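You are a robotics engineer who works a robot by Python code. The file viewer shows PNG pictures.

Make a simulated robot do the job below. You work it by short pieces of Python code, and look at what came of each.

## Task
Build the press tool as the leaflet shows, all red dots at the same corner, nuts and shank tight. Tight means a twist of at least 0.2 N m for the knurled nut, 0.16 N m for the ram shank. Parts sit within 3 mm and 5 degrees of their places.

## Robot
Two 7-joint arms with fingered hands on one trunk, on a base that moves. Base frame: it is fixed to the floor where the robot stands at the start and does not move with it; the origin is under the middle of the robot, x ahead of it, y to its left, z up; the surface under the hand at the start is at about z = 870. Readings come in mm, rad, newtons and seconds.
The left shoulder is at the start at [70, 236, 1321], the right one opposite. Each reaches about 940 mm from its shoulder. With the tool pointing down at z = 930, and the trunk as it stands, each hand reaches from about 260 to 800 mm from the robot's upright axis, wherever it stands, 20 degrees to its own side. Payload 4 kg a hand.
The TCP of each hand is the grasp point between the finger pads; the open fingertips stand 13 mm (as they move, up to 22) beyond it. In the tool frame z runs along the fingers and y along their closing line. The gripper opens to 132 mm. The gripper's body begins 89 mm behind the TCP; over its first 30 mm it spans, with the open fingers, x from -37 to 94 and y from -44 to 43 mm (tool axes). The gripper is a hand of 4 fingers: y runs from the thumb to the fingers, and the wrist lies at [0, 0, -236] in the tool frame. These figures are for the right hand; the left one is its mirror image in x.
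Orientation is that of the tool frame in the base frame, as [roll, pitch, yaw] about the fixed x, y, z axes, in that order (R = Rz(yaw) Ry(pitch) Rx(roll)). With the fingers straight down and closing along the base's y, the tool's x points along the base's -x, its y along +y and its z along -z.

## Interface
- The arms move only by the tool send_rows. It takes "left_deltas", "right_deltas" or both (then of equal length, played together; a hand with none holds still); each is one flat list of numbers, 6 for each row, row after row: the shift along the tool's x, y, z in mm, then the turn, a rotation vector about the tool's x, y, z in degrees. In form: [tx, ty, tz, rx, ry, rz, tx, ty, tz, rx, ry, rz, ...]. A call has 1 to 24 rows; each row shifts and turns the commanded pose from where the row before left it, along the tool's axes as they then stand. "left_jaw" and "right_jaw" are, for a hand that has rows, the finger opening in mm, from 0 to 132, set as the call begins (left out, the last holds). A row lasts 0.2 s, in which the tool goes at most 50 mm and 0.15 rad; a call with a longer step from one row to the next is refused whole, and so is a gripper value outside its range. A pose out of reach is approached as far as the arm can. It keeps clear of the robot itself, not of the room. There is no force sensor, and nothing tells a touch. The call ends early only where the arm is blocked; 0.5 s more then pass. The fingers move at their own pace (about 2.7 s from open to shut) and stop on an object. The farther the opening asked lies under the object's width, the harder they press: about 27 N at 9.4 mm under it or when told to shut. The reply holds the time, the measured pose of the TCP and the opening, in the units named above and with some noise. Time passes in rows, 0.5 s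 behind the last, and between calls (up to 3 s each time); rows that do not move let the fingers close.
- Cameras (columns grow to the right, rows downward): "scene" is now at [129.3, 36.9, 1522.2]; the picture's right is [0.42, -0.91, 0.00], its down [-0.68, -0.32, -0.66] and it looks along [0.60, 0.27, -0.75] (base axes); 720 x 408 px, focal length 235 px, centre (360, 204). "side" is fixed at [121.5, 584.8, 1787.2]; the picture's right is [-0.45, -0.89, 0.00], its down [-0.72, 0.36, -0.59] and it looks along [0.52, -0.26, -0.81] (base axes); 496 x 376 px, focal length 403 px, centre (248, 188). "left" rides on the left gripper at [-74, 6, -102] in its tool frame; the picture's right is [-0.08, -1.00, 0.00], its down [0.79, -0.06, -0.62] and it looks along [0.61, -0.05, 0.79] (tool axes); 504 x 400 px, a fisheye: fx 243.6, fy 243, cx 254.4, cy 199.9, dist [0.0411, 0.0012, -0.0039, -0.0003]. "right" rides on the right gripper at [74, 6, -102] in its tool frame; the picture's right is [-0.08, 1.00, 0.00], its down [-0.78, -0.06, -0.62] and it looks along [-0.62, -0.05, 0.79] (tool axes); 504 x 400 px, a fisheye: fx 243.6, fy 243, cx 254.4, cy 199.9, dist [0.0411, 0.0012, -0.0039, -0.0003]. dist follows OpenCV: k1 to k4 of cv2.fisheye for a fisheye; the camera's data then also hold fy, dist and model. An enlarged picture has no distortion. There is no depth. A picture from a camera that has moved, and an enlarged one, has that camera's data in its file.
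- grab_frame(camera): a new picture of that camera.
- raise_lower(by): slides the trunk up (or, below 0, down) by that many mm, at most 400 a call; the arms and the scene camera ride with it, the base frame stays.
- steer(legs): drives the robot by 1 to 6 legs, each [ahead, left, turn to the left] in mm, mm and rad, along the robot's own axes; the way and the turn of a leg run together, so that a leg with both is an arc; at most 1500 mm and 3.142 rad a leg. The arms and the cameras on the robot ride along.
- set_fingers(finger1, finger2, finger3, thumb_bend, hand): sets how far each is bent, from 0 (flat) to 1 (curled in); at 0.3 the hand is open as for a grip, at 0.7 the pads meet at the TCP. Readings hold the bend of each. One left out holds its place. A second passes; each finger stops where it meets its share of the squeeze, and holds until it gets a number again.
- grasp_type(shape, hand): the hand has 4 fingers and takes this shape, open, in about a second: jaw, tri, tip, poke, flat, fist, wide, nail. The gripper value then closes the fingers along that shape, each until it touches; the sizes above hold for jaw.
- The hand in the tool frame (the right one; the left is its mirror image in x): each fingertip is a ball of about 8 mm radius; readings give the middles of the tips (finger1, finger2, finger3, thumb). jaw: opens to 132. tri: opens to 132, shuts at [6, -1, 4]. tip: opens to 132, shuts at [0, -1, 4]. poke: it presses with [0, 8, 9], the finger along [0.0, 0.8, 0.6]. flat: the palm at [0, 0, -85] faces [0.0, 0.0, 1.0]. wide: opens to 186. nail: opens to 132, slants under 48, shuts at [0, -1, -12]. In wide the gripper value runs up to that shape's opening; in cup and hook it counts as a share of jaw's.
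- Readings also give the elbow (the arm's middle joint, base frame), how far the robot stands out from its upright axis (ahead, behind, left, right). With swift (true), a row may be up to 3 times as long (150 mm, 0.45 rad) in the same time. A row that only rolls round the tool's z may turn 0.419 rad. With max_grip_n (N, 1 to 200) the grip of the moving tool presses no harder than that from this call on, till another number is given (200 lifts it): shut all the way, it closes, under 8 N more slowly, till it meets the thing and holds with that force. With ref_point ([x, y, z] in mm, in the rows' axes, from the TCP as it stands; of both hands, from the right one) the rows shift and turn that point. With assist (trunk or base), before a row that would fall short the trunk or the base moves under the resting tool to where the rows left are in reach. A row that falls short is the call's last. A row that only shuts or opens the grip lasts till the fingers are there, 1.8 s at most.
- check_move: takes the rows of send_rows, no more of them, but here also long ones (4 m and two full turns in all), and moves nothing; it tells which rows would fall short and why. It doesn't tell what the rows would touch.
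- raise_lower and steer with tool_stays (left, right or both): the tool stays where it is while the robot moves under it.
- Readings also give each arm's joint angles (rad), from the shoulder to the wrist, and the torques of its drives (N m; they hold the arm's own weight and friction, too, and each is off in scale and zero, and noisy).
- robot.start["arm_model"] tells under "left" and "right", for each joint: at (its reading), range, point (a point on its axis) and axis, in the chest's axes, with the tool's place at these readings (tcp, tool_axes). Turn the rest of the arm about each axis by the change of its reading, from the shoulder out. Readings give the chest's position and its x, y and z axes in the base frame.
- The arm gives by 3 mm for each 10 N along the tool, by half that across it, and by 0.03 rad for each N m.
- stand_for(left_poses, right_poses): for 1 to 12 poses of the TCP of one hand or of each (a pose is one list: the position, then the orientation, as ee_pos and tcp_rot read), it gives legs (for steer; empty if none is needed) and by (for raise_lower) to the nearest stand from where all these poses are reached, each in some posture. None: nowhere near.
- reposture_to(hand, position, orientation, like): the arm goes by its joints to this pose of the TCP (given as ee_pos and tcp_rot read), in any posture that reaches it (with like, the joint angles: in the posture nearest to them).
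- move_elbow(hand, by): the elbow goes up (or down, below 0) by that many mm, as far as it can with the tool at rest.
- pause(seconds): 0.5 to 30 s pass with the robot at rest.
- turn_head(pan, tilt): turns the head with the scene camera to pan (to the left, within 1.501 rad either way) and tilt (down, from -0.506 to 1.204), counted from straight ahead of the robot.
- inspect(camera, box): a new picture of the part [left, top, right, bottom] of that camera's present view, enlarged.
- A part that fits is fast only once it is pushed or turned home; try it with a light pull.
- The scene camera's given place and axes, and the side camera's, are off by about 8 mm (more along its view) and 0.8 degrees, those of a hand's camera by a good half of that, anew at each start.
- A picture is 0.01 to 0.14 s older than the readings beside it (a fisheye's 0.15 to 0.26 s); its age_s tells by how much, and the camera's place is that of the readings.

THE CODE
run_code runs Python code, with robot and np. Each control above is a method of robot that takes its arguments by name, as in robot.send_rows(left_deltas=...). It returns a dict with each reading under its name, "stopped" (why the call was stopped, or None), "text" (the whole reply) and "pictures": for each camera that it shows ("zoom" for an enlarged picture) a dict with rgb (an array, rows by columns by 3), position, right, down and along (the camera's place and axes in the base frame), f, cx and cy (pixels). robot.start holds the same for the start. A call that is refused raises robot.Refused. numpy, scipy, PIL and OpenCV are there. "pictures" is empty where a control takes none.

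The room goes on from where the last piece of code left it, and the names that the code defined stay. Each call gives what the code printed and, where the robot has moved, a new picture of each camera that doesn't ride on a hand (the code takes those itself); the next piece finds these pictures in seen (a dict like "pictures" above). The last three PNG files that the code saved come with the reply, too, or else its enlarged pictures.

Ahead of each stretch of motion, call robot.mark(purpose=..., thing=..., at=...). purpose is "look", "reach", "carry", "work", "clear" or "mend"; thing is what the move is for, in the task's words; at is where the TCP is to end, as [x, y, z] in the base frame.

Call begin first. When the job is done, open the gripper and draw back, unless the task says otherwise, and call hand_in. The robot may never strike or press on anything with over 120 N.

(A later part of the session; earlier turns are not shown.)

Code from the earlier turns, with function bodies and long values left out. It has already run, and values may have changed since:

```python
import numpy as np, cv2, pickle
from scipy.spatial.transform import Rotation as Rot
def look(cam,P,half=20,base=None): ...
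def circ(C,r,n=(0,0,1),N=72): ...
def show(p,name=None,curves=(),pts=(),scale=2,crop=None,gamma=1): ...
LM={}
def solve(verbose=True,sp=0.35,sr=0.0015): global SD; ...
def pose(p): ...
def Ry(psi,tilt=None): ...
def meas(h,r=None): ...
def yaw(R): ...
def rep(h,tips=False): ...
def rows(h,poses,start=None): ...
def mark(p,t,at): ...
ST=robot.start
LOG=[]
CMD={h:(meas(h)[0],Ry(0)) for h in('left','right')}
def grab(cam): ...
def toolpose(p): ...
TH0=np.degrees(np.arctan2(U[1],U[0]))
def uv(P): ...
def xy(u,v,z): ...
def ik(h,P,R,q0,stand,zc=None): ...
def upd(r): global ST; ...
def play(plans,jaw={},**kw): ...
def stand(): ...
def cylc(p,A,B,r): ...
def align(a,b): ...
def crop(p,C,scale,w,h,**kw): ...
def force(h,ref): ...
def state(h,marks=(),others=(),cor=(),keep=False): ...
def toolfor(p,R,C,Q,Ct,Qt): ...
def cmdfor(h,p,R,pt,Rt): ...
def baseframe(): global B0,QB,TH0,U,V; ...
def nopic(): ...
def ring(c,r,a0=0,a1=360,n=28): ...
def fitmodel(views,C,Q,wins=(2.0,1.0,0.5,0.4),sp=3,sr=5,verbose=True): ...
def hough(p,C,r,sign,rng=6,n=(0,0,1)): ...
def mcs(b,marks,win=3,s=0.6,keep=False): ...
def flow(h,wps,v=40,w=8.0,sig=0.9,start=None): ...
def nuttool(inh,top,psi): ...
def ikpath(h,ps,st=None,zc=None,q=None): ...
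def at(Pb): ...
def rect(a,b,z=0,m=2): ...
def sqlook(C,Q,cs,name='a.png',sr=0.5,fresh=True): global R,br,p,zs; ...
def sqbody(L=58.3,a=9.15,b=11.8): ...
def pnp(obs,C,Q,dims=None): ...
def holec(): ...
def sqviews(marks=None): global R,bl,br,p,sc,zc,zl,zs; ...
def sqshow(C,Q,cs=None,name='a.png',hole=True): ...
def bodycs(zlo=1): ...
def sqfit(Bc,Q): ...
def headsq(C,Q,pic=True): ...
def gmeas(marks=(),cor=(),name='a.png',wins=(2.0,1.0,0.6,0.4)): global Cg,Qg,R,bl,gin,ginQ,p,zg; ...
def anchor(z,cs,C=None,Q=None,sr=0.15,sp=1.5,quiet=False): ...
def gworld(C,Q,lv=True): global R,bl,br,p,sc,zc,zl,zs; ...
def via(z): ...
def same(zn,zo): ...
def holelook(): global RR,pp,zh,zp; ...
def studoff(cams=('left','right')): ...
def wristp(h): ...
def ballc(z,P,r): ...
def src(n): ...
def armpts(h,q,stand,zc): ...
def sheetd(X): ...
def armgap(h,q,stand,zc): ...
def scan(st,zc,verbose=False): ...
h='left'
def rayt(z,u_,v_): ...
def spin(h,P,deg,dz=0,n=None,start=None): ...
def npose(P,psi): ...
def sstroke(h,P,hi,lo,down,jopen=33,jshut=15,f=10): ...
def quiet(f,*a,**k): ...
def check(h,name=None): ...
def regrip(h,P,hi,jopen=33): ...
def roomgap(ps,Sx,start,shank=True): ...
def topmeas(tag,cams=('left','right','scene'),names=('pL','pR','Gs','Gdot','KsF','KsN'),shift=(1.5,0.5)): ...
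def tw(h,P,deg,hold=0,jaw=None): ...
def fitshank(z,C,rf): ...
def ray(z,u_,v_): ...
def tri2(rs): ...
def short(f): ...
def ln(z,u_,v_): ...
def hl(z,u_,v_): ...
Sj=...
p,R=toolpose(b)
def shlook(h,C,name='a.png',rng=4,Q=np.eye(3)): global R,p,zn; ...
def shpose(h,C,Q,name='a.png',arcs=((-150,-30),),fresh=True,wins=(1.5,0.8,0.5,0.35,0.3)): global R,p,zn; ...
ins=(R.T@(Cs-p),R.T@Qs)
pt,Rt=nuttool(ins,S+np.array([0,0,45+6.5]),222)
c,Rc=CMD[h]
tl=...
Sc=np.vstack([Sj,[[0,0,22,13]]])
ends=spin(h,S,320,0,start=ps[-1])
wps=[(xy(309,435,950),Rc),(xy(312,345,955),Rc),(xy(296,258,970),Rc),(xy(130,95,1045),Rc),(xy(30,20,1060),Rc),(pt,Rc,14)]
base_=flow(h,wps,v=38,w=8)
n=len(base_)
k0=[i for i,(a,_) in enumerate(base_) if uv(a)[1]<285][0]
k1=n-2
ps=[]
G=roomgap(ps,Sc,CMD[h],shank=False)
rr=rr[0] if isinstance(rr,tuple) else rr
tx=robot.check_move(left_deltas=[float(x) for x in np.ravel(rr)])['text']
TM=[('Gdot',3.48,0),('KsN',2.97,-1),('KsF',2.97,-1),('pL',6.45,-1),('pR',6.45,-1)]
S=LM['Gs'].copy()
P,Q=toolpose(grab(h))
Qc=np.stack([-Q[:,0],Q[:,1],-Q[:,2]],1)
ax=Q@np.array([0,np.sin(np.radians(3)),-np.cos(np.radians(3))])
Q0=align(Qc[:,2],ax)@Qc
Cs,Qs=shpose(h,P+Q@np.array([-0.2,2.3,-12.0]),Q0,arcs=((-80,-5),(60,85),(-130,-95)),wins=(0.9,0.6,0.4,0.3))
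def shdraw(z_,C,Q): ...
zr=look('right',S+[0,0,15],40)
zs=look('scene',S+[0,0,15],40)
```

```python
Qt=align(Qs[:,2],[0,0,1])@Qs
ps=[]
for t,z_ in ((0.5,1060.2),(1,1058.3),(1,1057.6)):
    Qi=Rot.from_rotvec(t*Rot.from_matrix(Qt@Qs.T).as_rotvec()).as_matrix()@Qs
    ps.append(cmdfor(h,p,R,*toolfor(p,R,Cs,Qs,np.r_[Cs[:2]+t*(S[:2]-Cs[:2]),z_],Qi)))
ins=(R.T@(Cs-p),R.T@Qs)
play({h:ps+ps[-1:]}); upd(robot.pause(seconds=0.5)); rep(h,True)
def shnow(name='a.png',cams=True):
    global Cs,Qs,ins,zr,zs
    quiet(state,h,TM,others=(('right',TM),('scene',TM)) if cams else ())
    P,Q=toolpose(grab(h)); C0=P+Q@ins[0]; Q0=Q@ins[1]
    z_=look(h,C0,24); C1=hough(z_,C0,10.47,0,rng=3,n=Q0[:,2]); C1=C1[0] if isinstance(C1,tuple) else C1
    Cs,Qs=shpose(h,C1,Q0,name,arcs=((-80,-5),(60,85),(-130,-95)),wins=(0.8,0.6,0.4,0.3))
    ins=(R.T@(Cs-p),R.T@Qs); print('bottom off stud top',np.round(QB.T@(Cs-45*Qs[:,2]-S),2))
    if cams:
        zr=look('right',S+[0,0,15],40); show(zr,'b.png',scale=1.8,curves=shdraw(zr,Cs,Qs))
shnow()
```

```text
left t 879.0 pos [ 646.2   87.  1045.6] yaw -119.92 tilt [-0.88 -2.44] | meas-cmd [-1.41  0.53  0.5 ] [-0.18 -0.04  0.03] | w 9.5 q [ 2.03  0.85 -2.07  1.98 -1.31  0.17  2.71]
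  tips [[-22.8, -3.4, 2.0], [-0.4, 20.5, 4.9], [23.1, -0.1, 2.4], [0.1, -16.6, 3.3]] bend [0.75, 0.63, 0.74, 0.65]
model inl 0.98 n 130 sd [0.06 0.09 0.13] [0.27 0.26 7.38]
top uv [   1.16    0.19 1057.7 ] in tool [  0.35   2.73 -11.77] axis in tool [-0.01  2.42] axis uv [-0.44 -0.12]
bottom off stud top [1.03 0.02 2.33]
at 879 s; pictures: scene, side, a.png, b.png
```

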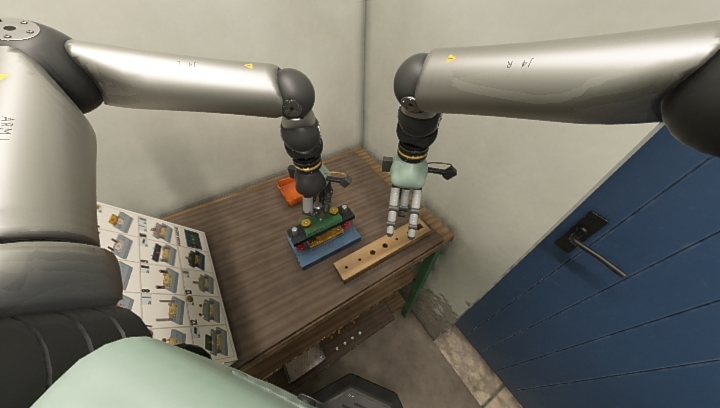

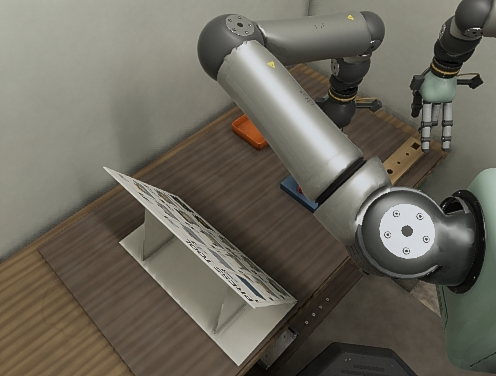

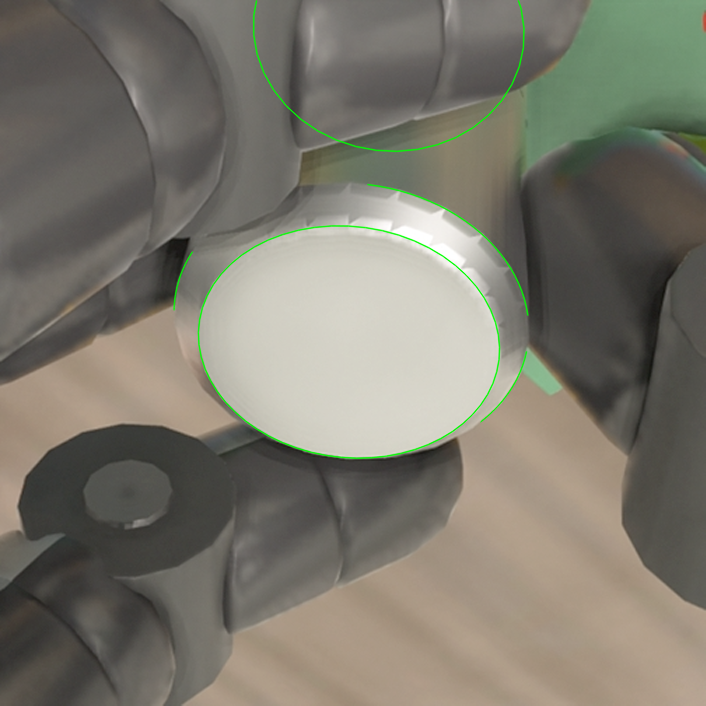

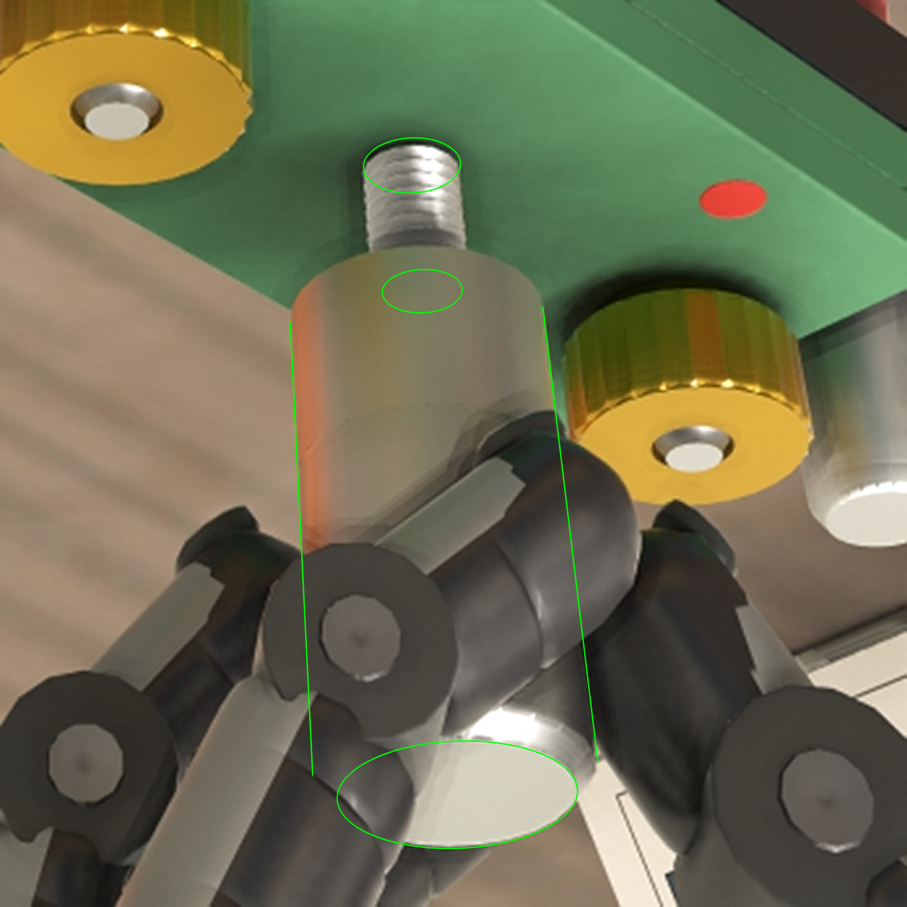

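```python
Qt=align(Qs[:,2],[0,0,1])@Qs; ref=LOG[-1]
ps=[cmdfor(h,p,R,*toolfor(p,R,Cs,Qs,np.r_[S[:2],z_],Qt)) for z_ in (1056.8,1055,1052.5,1049.5,1047.1)]
play({h:ps+ps[-1:]*2}); rep(h,True); print('force',force(h,ref))
shnow()
```

```text
left t 880.4 pos [ 647.6   85.7 1036.4] yaw -120.02 tilt [-0.72 -1.94] | meas-cmd [ 0.74 -0.58  1.88] [ 0.23  0.08 -0.08] | w 9.6 q [ 2.    0.85 -2.08  1.97 -1.29  0.16  2.71]
  tips [[-22.8, -3.4, 2.0], [-0.4, 20.5, 4.9], [23.1, -0.1, 2.4], [0.1, -16.6, 3.3]] bend [0.75, 0.63, 0.74, 0.65]
force [ 0.23  1.04 -0.17]
model inl 0.95 n 129 sd [0.07 0.1  0.15] [0.27 0.26 6.02]
top uv [   0.72    0.38 1047.43] in tool [  0.25   2.51 -11.71] axis in tool [0.09 1.99] axis uv [-0.18 -0.06]
bottom off stud top [ 0.39  0.16 -7.93]
at 880 s; pictures: scene, side, a.png, b.png
```

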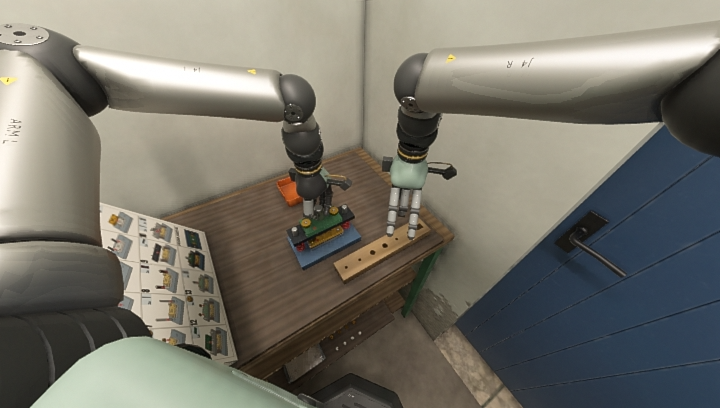

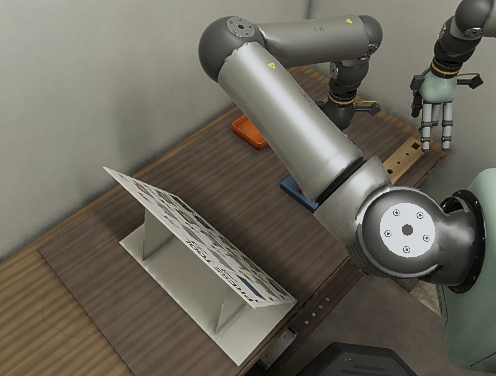

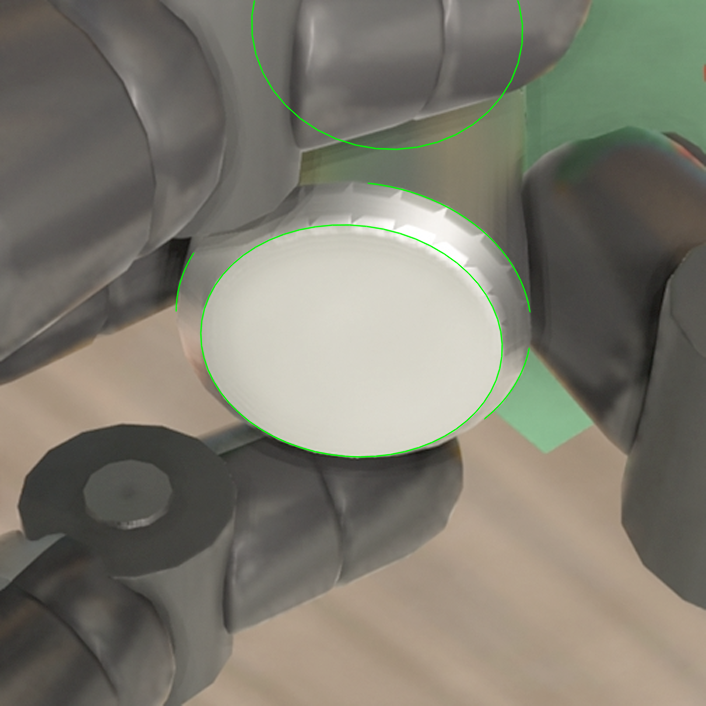

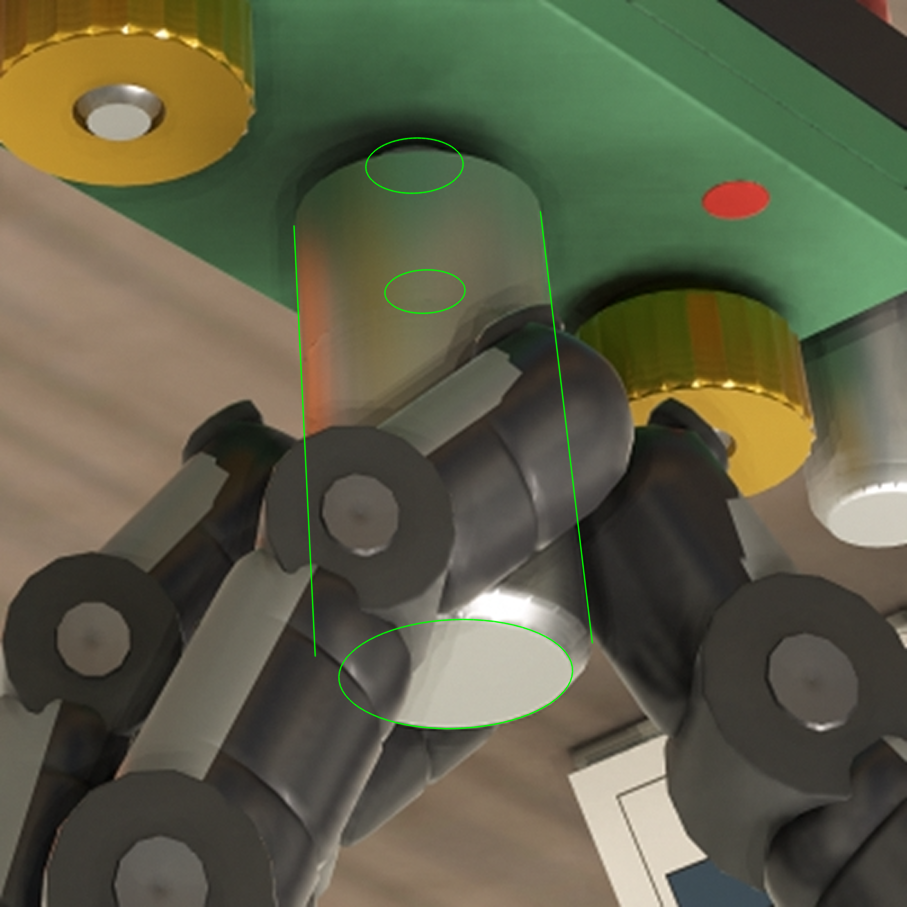

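```python
mark('work','ram shank',xy(0,0,1029))
c,Rc=CMD[h]; AX=c+Rc@ins[0]; print(np.round(uv(AX),2))
ps=spin(h,AX,312,2.2); ps=[(a-np.array([0,0,0.6*(1-(k+1)/len(ps))]),Q) for k,(a,Q) in enumerate(ps)]
ref=LOG[-1]
play({h:ps},swift=True); print(ST['stopped']); upd(robot.pause(seconds=0.5)); rep(h,True); print('tq7',ST[h+'_joint torques'][6],'force',force(h,ref))
shnow()
```

```text
[   1.56    0.47 1046.31]
None
left t 884.9 pos [ 646.2   84.1 1035.2] yaw -72.17 tilt [ 0.79 -2.07] | meas-cmd [-0.66 -0.49  2.88] [-0.07 -0.01 -0.24] | w 10.0 q [ 2.12  0.76 -2.26  1.97 -1.18  0.22 -2.7 ]
  tips [[-22.8, -3.4, 2.0], [-0.6, 19.2, 5.4], [23.1, -0.1, 2.4], [-0.4, -18.1, 3.2]] bend [0.75, 0.63, 0.74, 0.65]
tq7 -0.05 force [ 1.43 -0.97 -3.57]
model inl 0.98 n 131 sd [0.05 0.17 0.22] [0.26 0.26 6.57]
top uv [   0.71    0.52 1046.05] in tool [  0.32   2.11 -12.24] axis in tool [-0.17  2.02] axis uv [-0.   -0.16]
bottom off stud top [ 0.24  0.39 -9.31]
at 885 s; pictures: scene, side, a.png, b.png
```

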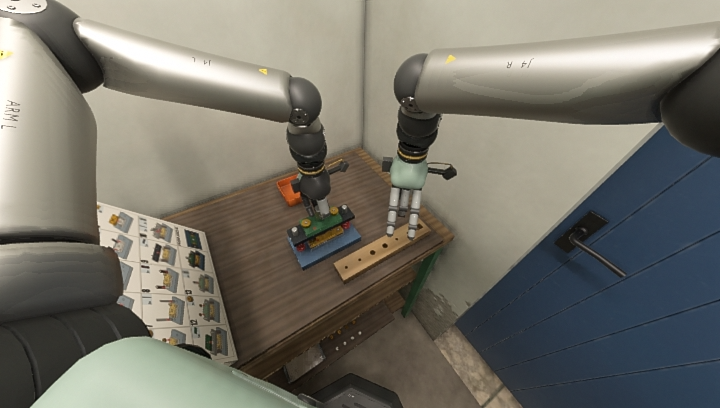

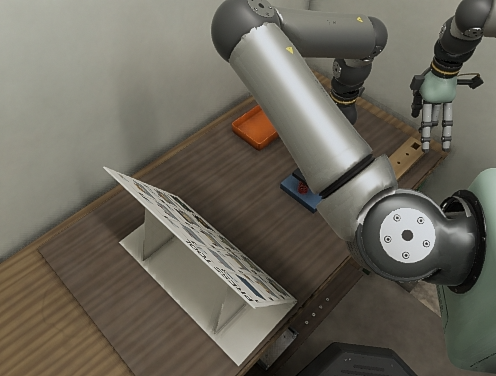

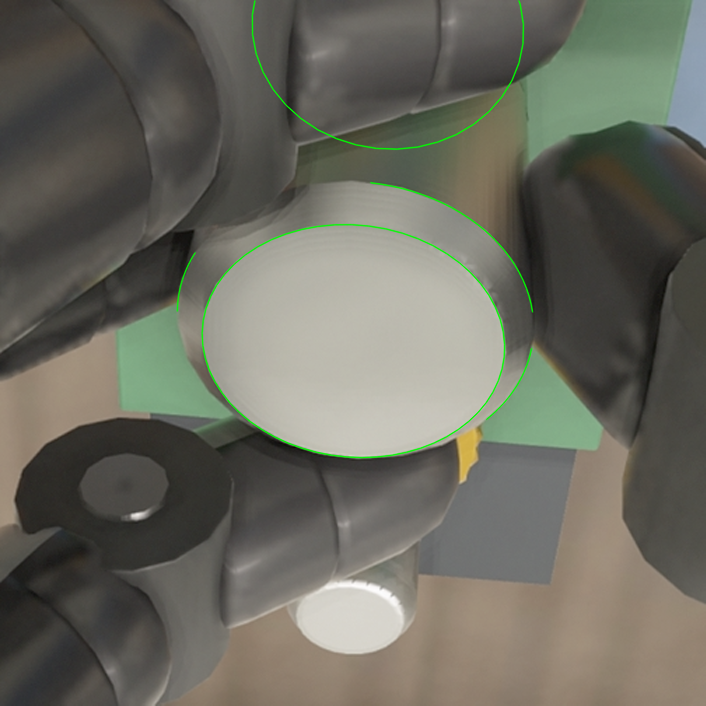

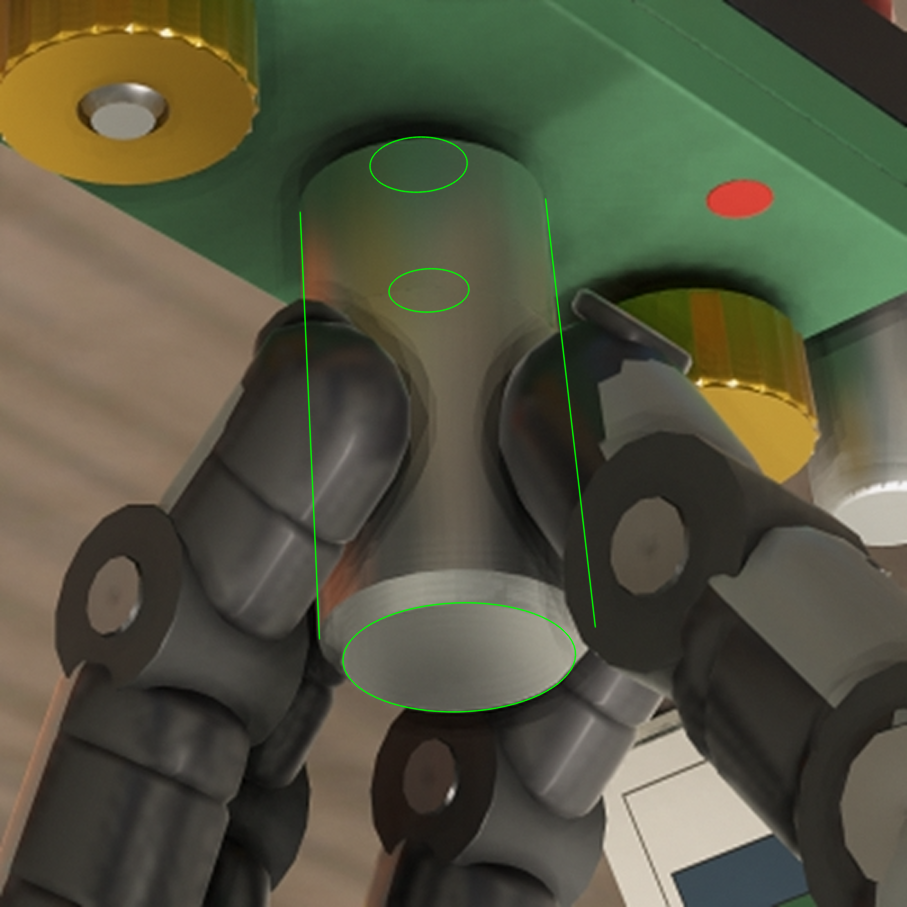

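```python
NY=np.array([0,0.3,-12.0])
P,Q=meas(h); TGT=P+Q@ins[0]          # the shank's top, in the arm's own readings
c,Rc=CMD[h]; AX=c+Rc@ins[0]
def lstroke(h,AX,TGT,a0,hi,lo,jopen=35,jshut=14,f=14,hold=2):
    n=int(np.ceil((hi-a0)/25.5))
    play({h:[CMD[h]]*hold+[npose(AX,a0+(hi-a0)*k/n) for k in range(1,n+1)]},{h:jopen},swift=True)
    P,Q=meas(h); e=TGT-(P+Q@NY); AX=AX+0.8*e; j_hi=ST[h+'_joint angles'][6]; st1=ST['stopped']
    assert np.linalg.norm(e)<5 and not st1,(e,st1)
    n=int(np.ceil((hi-lo)/25.5)); dn=(hi-lo)/360*1.5
    play({h:[npose(AX,hi)]*2+[npose(AX-[0,0,dn*k/n],hi+(lo-hi)*k/n) for k in range(1,n+1)]},{h:jshut},swift=True,max_grip_n=f)
    print('t',ST['time_s'],'corr',np.round(e,1),'j7',j_hi,ST[h+'_joint angles'][6],'tq7',ST[h+'_joint torques'][6],'w',ST[h+'_gripper_width'],ST['stopped'])
    return AX-[0,0,dn],TGT-[0,0,dn]
def shgap():
    global zr
    br=grab('right'); quiet(mcs,br,TM); solve(verbose=False); zr=look('right',S+[0,0,15],40,base=br)
    a0=np.degrees(np.arctan2(*(pose(zr)[0]-S)[[1,0]]))
    C,Q=fitmodel([(zr,[ring((0,0,0),10.47,0,360,60),ring((0,0,-45),12.5,a0-60,a0+60,40)])],np.r_[S[:2],GZ],np.eye(3),wins=(1.2,0.7,0.4,0.3),sp=3,sr=0.3,verbose=False)
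    # the view is oblique: put the axis on the stud and read the height there
    o=pose(zr)[0]; B=C-45*Q[:,2]; t=np.linalg.norm((S-o)[:2])/np.linalg.norm((B-o)[:2]); zb=(o+(B-o)*t)[2]
    print('gap under the shank %.2f'%(zb-(S[2]-14))); show(zr,'b.png',scale=1.8,curves=shdraw(zr,np.r_[S[:2],zb+45],np.eye(3))); return zb-(S[2]-14)
GZ=1046.05; g=shgap()
AX,TGT=lstroke(h,AX,TGT,-90,226,-94,hold=3); GZ-=1.33; g=shgap(); rep(h,True)
```

```text
gap under the shank 4.95
t 893.0 corr [ 1.  -1.5  2. ] j7 2.759 -2.808 tq7 -0.04 w 17.2 None
gap under the shank 3.78
left t 893.0 pos [ 646.4   84.3 1033. ] yaw -76.29 tilt [-0.16 -0.31] | meas-cmd [-2.4   0.2   0.08] [-0.16 -0.31 -0.39] | w 17.2 q [ 2.11  0.78 -2.25  1.94 -1.18  0.24 -2.81]
  tips [[-23.1, 10.5, 3.7], [0.4, 20.2, 6.3], [22.7, 10.3, 3.1], [0.3, -18.4, 3.3]] bend [0.69, 0.63, 0.69, 0.65]
at 893 s; pictures: scene, side, b.png
```

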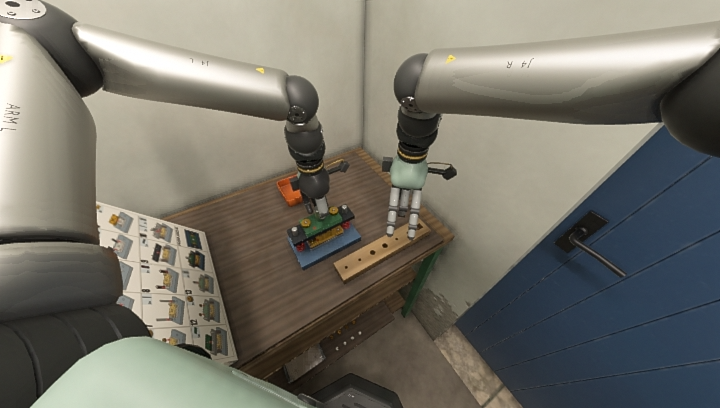

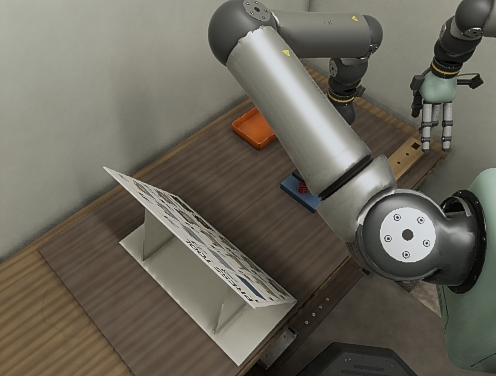

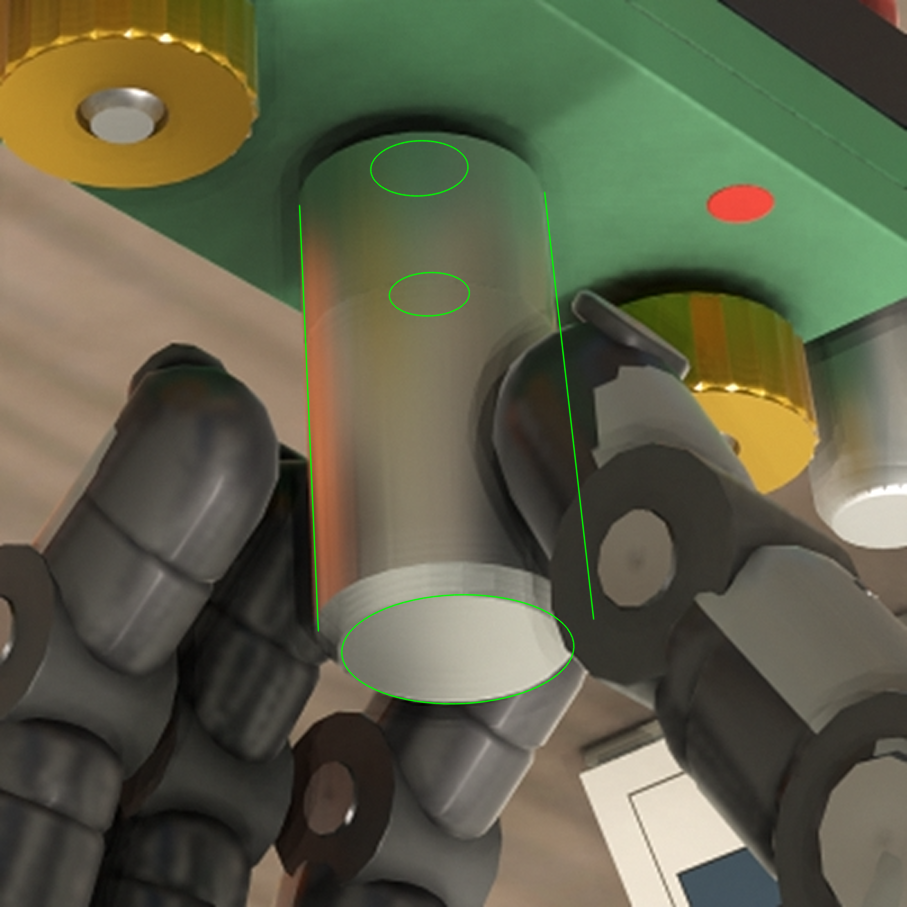

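```python
for k in range(2):
    AX,TGT=lstroke(h,AX,TGT,-94,228,-94); GZ=996.4+45+g-1.3; g=shgap()
    if ST[h+'_joint torques'][6]<-0.18: break
rep(h,True)
```

```text
t 901.5 corr [-0.7 -1.   0.4] j7 2.782 -2.796 tq7 0.04 w 17.9 None
gap under the shank 2.49
t 910.0 corr [-0.4  0.4  0.5] j7 2.786 -2.806 tq7 -0.06 w 16.8 None
gap under the shank 1.20
left t 910.0 pos [ 647.4   84.6 1031.2] yaw -76.35 tilt [-0.05 -0.05] | meas-cmd [-0.54  0.96  0.23] [-0.05 -0.05 -0.45] | w 16.8 q [ 2.11  0.77 -2.26  1.94 -1.16  0.25 -2.81]
  tips [[-23.2, 10.6, 4.0], [-0.5, 18.9, 5.5], [23.1, 12.1, 4.2], [0.0, -18.1, 4.0]] bend [0.69, 0.63, 0.68, 0.65]
at 910 s; pictures: scene, side, b.png
```

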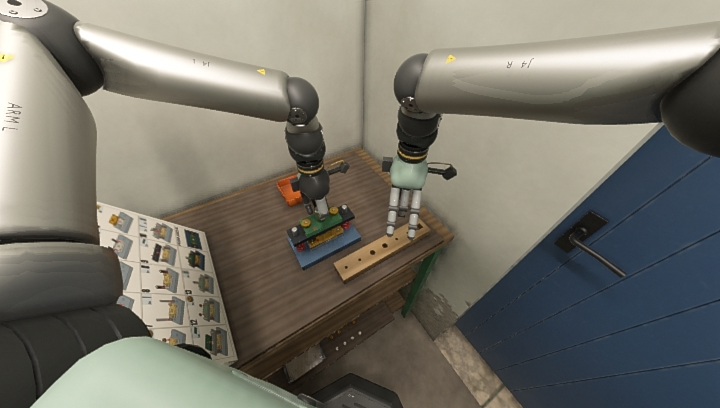

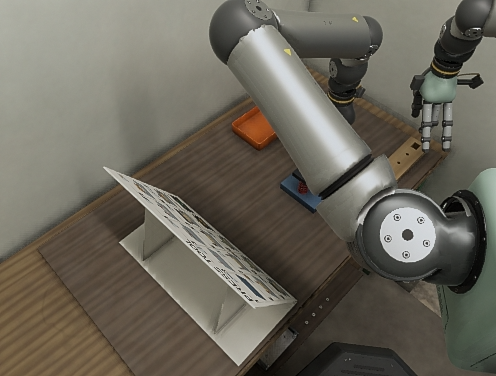

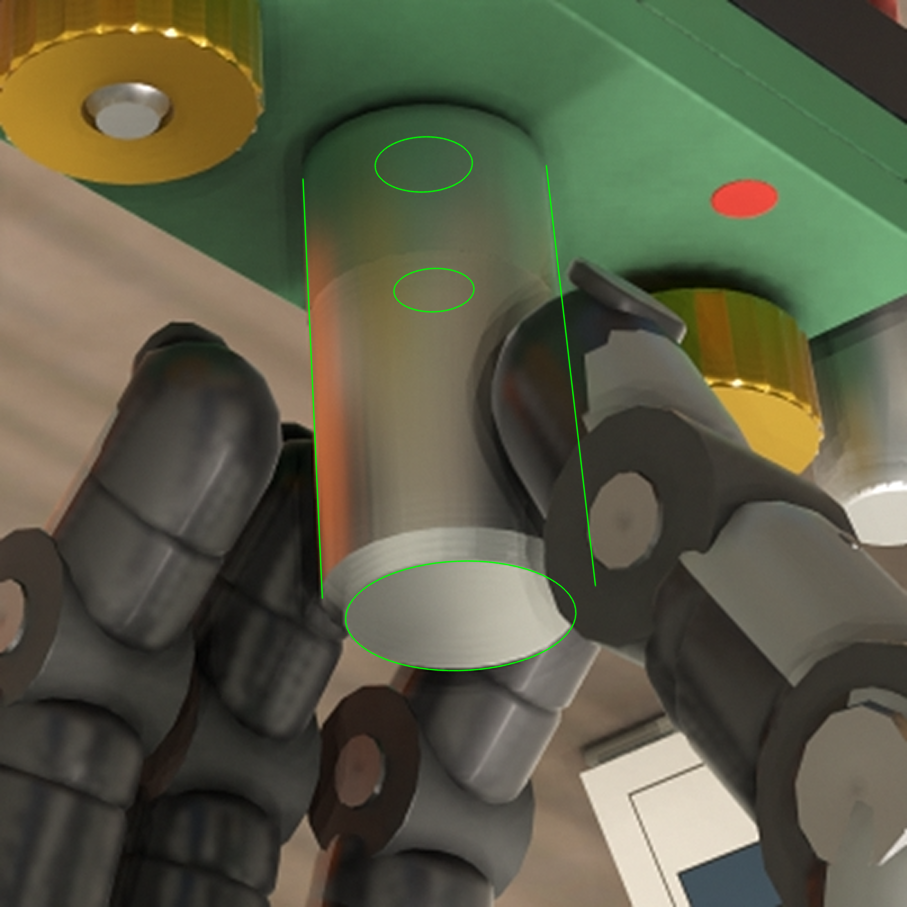

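```python
AX,TGT=lstroke(h,AX,TGT,-94,228,108,jshut=8,f=200); psi=108
def stw(deg):
    global AX,TGT,psi
    n=int(np.ceil(deg/25.5)); dn=deg/360*1.5
    play({h:[npose(AX-[0,0,dn*k/n],psi-deg*k/n) for k in range(1,n+1)]},swift=True); psi-=deg; AX=AX-[0,0,dn]; TGT=TGT-[0,0,dn]
    P,Q=meas(h); t7=ST[h+'_joint torques'][6]
    print('psi',psi,'tq7',t7,'yaw err %.2f'%((yaw(Q)-yaw(CMD[h][1])+180)%360-180),'axis off',np.round(Q.T@(TGT-(P+Q@NY)),1),'tips',ST[h+'_fingertips'][1],ST[h+'_fingertips'][3]); return t7
t7=ST[h+'_joint torques'][6]
while t7>-0.14 and psi>-70:
    t7=stw(40)
rep(h,True); shnow(cams=False); GZ=996.4+45.5; g=shgap()
```

```text
t 916.4 corr [ 1.8  1.1 -0.3] j7 2.789 0.712 tq7 0.09 w 13.0 None
psi 68 tq7 -0.14 yaw err -0.35 axis off [-0.2  2.1 -0.6] tips [0.0, 20.2, 6.2] [0.4, -14.9, 3.2]
left t 917.3 pos [ 650.    84.5 1030.2] yaw 85.75 tilt [-0.06  0.03] | meas-cmd [ 0.03 -0.07  0.13] [-0.06  0.03 -0.35] | w 13.3 q [ 2.1   0.78 -2.25  1.93 -1.17  0.25  0.01]
  tips [[-22.3, 6.2, 1.8], [0.0, 20.2, 6.2], [23.1, 8.0, 2.3], [0.4, -14.9, 3.2]] bend [0.72, 0.62, 0.71, 0.66]
model inl 0.98 n 131 sd [0.02 0.1  0.13] [0.3  0.26 5.75]
top uv [  -2.23    0.01 1043.09] in tool [ -0.39   4.12 -11.69] axis in tool [0.37 0.81] axis uv [-0.79  0.02]
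bottom off stud top [ -2.09  -0.27 -12.27]
gap under the shank 0.24
at 917 s; pictures: scene, side, a.png, b.png
```

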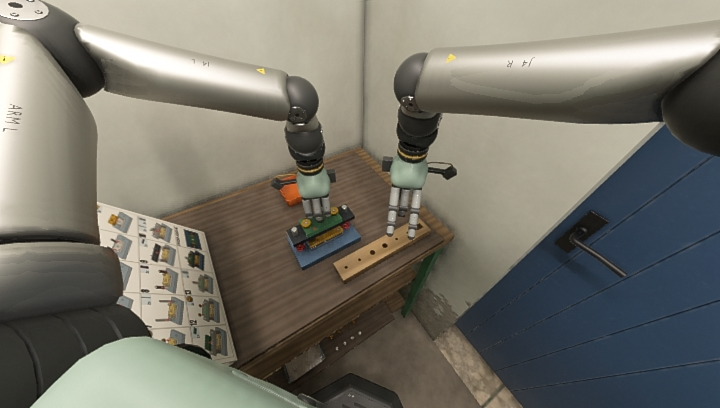

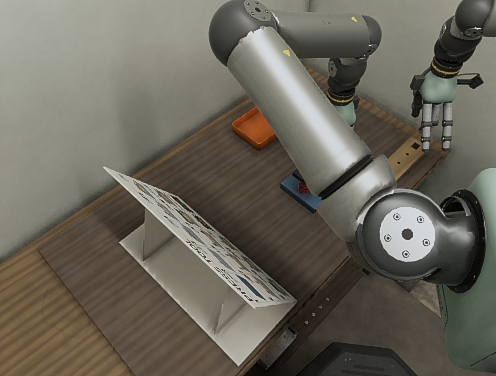

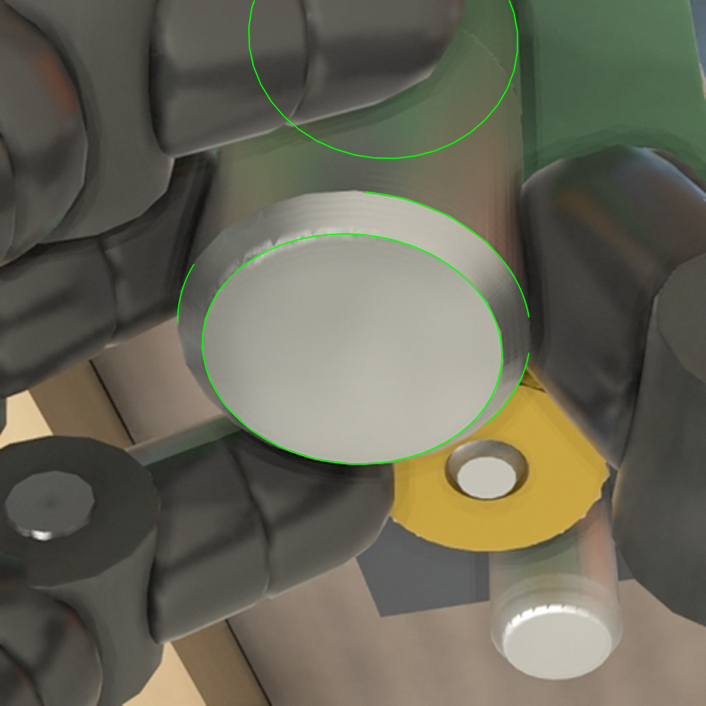

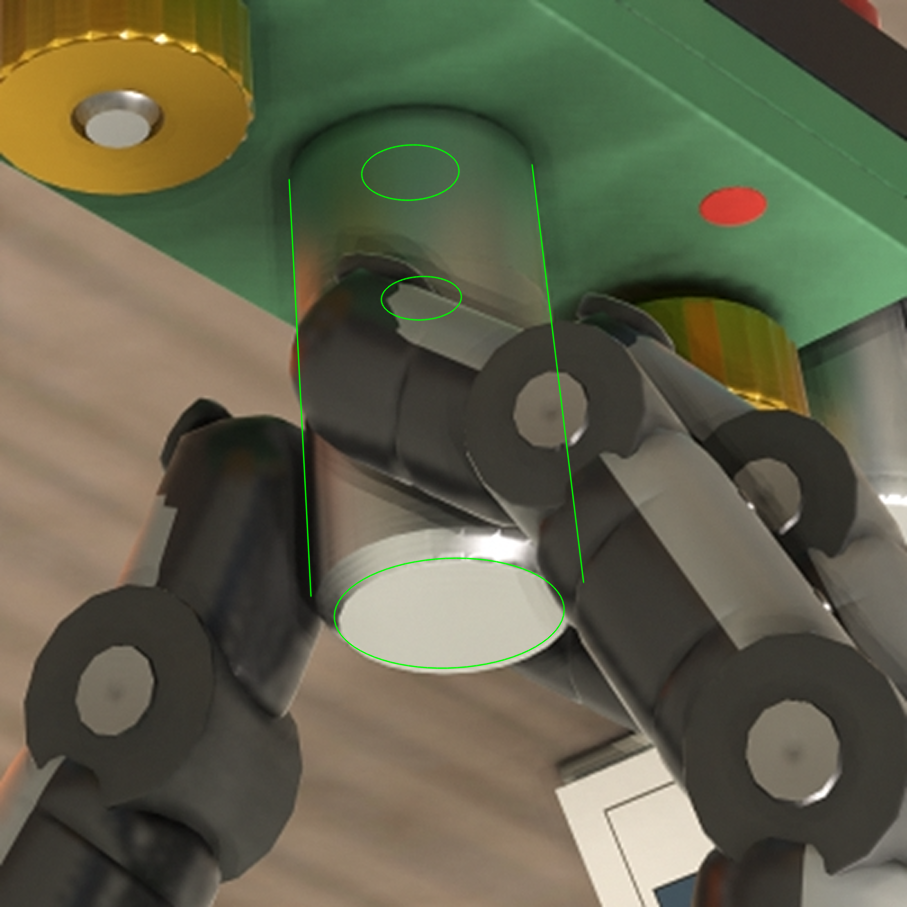

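```python
NY=np.array([0,2.8,-12.0])
t7=stw(25)
while t7>-0.22 and psi>-70:
    t7=stw(25)
rep(h,True); GZ=996.4+45.3; g=shgap(); show(look(h,meas(h)[0]+[0,0,10],30),'a.png',scale=1.4,gamma=0.7)
```

```text
psi 43 tq7 -0.04 yaw err -0.39 axis off [-1.3  0.  -0.7] tips [0.0, 20.2, 6.2] [0.2, -16.0, 4.8]
psi 18 tq7 -0.13 yaw err -0.37 axis off [ 1.1  0.3 -1.2] tips [0.0, 20.2, 6.2] [0.2, -16.0, 4.8]
psi -7 tq7 -0.06 yaw err -0.23 axis off [ 2.6  1.  -0.4] tips [0.0, 20.2, 6.2] [0.2, -16.0, 4.8]
psi -32 tq7 -0.2 yaw err 0.06 axis off [1.9 1.  0.4] tips [-0.5, 19.6, 6.6] [0.2, -14.7, 2.7]
psi -57 tq7 -0.21 yaw err -0.04 axis off [ 3.6 -0.2 -0.1] tips [-0.5, 19.6, 6.6] [-0.7, -16.0, 3.2]
psi -82 tq7 -0.03 yaw err -0.07 axis off [ 2.5 -0.3 -0.5] tips [-0.5, 19.6, 6.6] [0.4, -15.6, 4.5]
left t 921.3 pos [ 646.6   81.4 1029.7] yaw -63.98 tilt [-0.45 -0.26] | meas-cmd [-0.56 -1.96  0.26] [-0.45 -0.26 -0.07] | w 13.1 q [ 2.11  0.78 -2.25  1.95 -1.16  0.24 -2.58]
  tips [[-22.3, 6.2, 1.8], [-0.5, 19.6, 6.6], [23.5, 5.1, 1.7], [0.4, -15.6, 4.5]] bend [0.72, 0.62, 0.72, 0.66]
gap under the shank -0.03
at 921 s; pictures: scene, side, b.png, a.png
```

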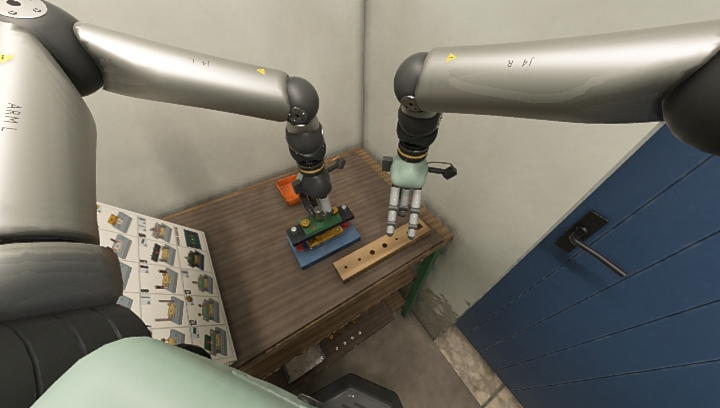

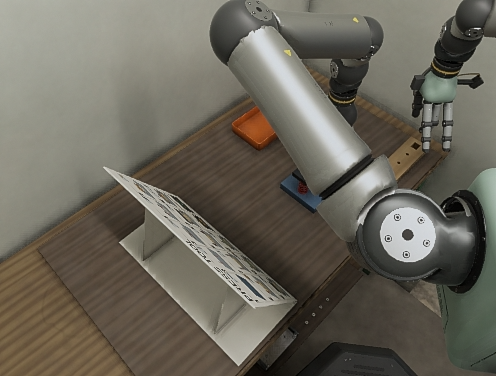

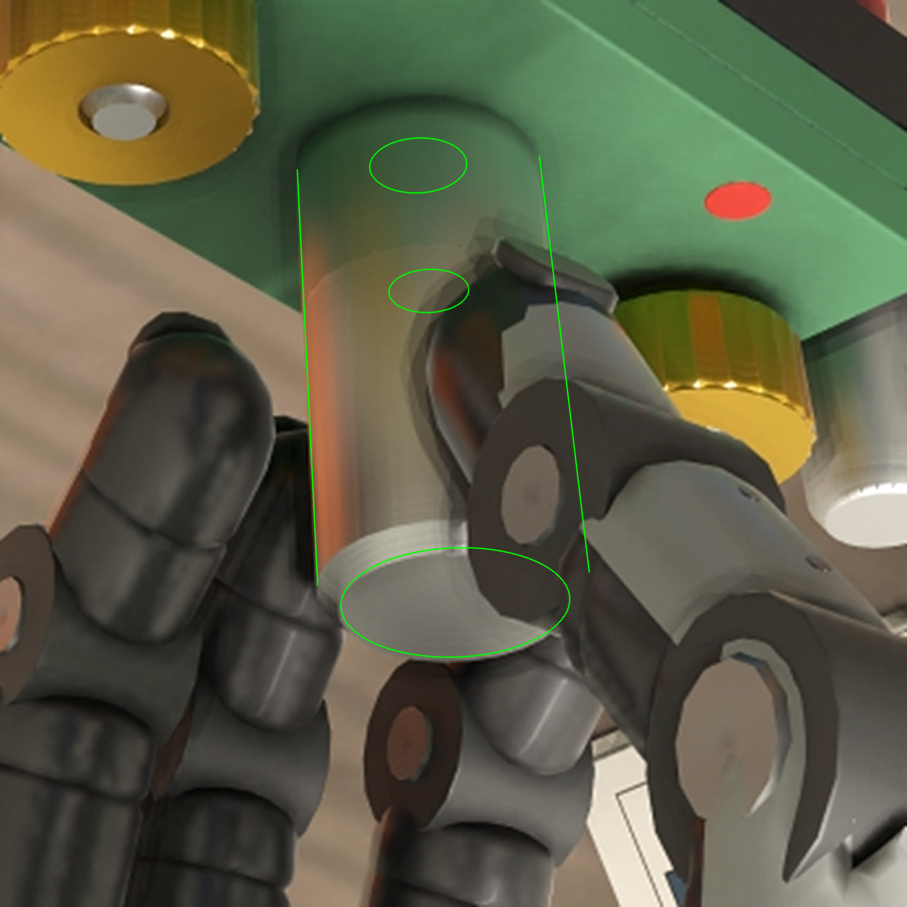

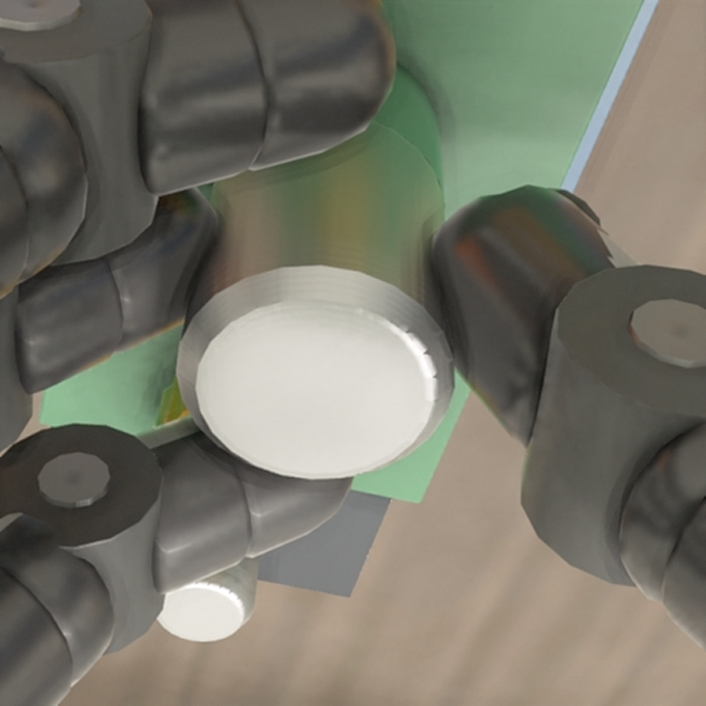

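```python
r=robot.grasp_type(shape='tip',hand='left'); upd(r); rep(h,True)
NY=np.array([0,-1.0,-12.5])
P,Q=meas(h); c,Rc=CMD[h]; AX=TGT+(c-P)
ps=[npose(AX,psi+(-42-psi)*k/5) for k in range(1,6)]; psi=-42
play({h:ps+ps[-1:]*5},{h:36},swift=True,max_grip_n=200); rep(h,True)
upd(robot.pause(seconds=0.5))
quiet(state,h,TM); P,Q=toolpose(grab(h)); Qc=np.stack([-Q[:,0],Q[:,1],-Q[:,2]],1)
C0=np.r_[S[:2],1041.4]; z_=look(h,C0,24); C1=hough(z_,C0,10.47,0,rng=3); C1=C1[0] if isinstance(C1,tuple) else C1
Cs,Qs=shpose(h,C1,align(Qc[:,2],[0,0,1])@Qc,arcs=((-130,130),),wins=(0.8,0.6,0.4,0.3))
GZ=1041.4; g=shgap()
```

```text
left t 922.2 pos [ 646.2   84.2 1028.6] yaw -64.03 tilt [-0.24 -0.16] | meas-cmd [-0.96  0.84 -0.84] [-0.24 -0.16 -0.13] | w 131.4 q [ 2.11  0.78 -2.26  1.95 -1.16  0.24 -2.59]
  tips [[-23.1, 93.6, -4.9], [-1.2, 70.5, 6.1], [22.9, 98.4, -9.9], [-0.7, -69.5, 4.9]] bend [0.1, 0.31, 0.05, 0.33]
left t 924.7 pos [ 648.7   86.  1031.6] yaw -24.16 tilt [-0.32  0.08] | meas-cmd [-0.33  1.04  1.05] [-0.32  0.08 -0.25] | w 35.6 q [ 2.06  0.81 -2.19  1.93 -1.21  0.23 -1.92]
  tips [[-23.0, 102.5, -10.9], [-0.2, 24.6, 5.5], [22.8, 102.3, -13.0], [0.7, -28.0, 4.9]] bend [0.01, 0.59, 0.01, 0.59]
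Traceback (most recent call last):
  File "code384", line 9, in <module>
    Cs,Qs=shpose(h,C1,align(Qc[:,2],[0,0,1])@Qc,arcs=((-130,130),),wins=(0.8,0.6,0.4,0.3))
          ~~~~~~^^^^^^^^^^^^^^^^^^^^^^^^^^^^^^^^^^^^^^^^^^^^^^^^^^^^^^^^^^^^^^^^^^^^^^^^^^
  File "code373", line 4, in shpose
    if fresh: b=grab(h); p,R=toolpose(b); zn=look(h,C,24,base=b)
                             ~~~~~~~~^^^
IndexError: only integers, slices (`:`), ellipsis (`...`), numpy.newaxis (`None`) and integer or boolean arrays are valid indices
at 925 s; pictures: scene, side, 3478_zoom.png, 3479_zoom.png, 3482_zoom.png
```

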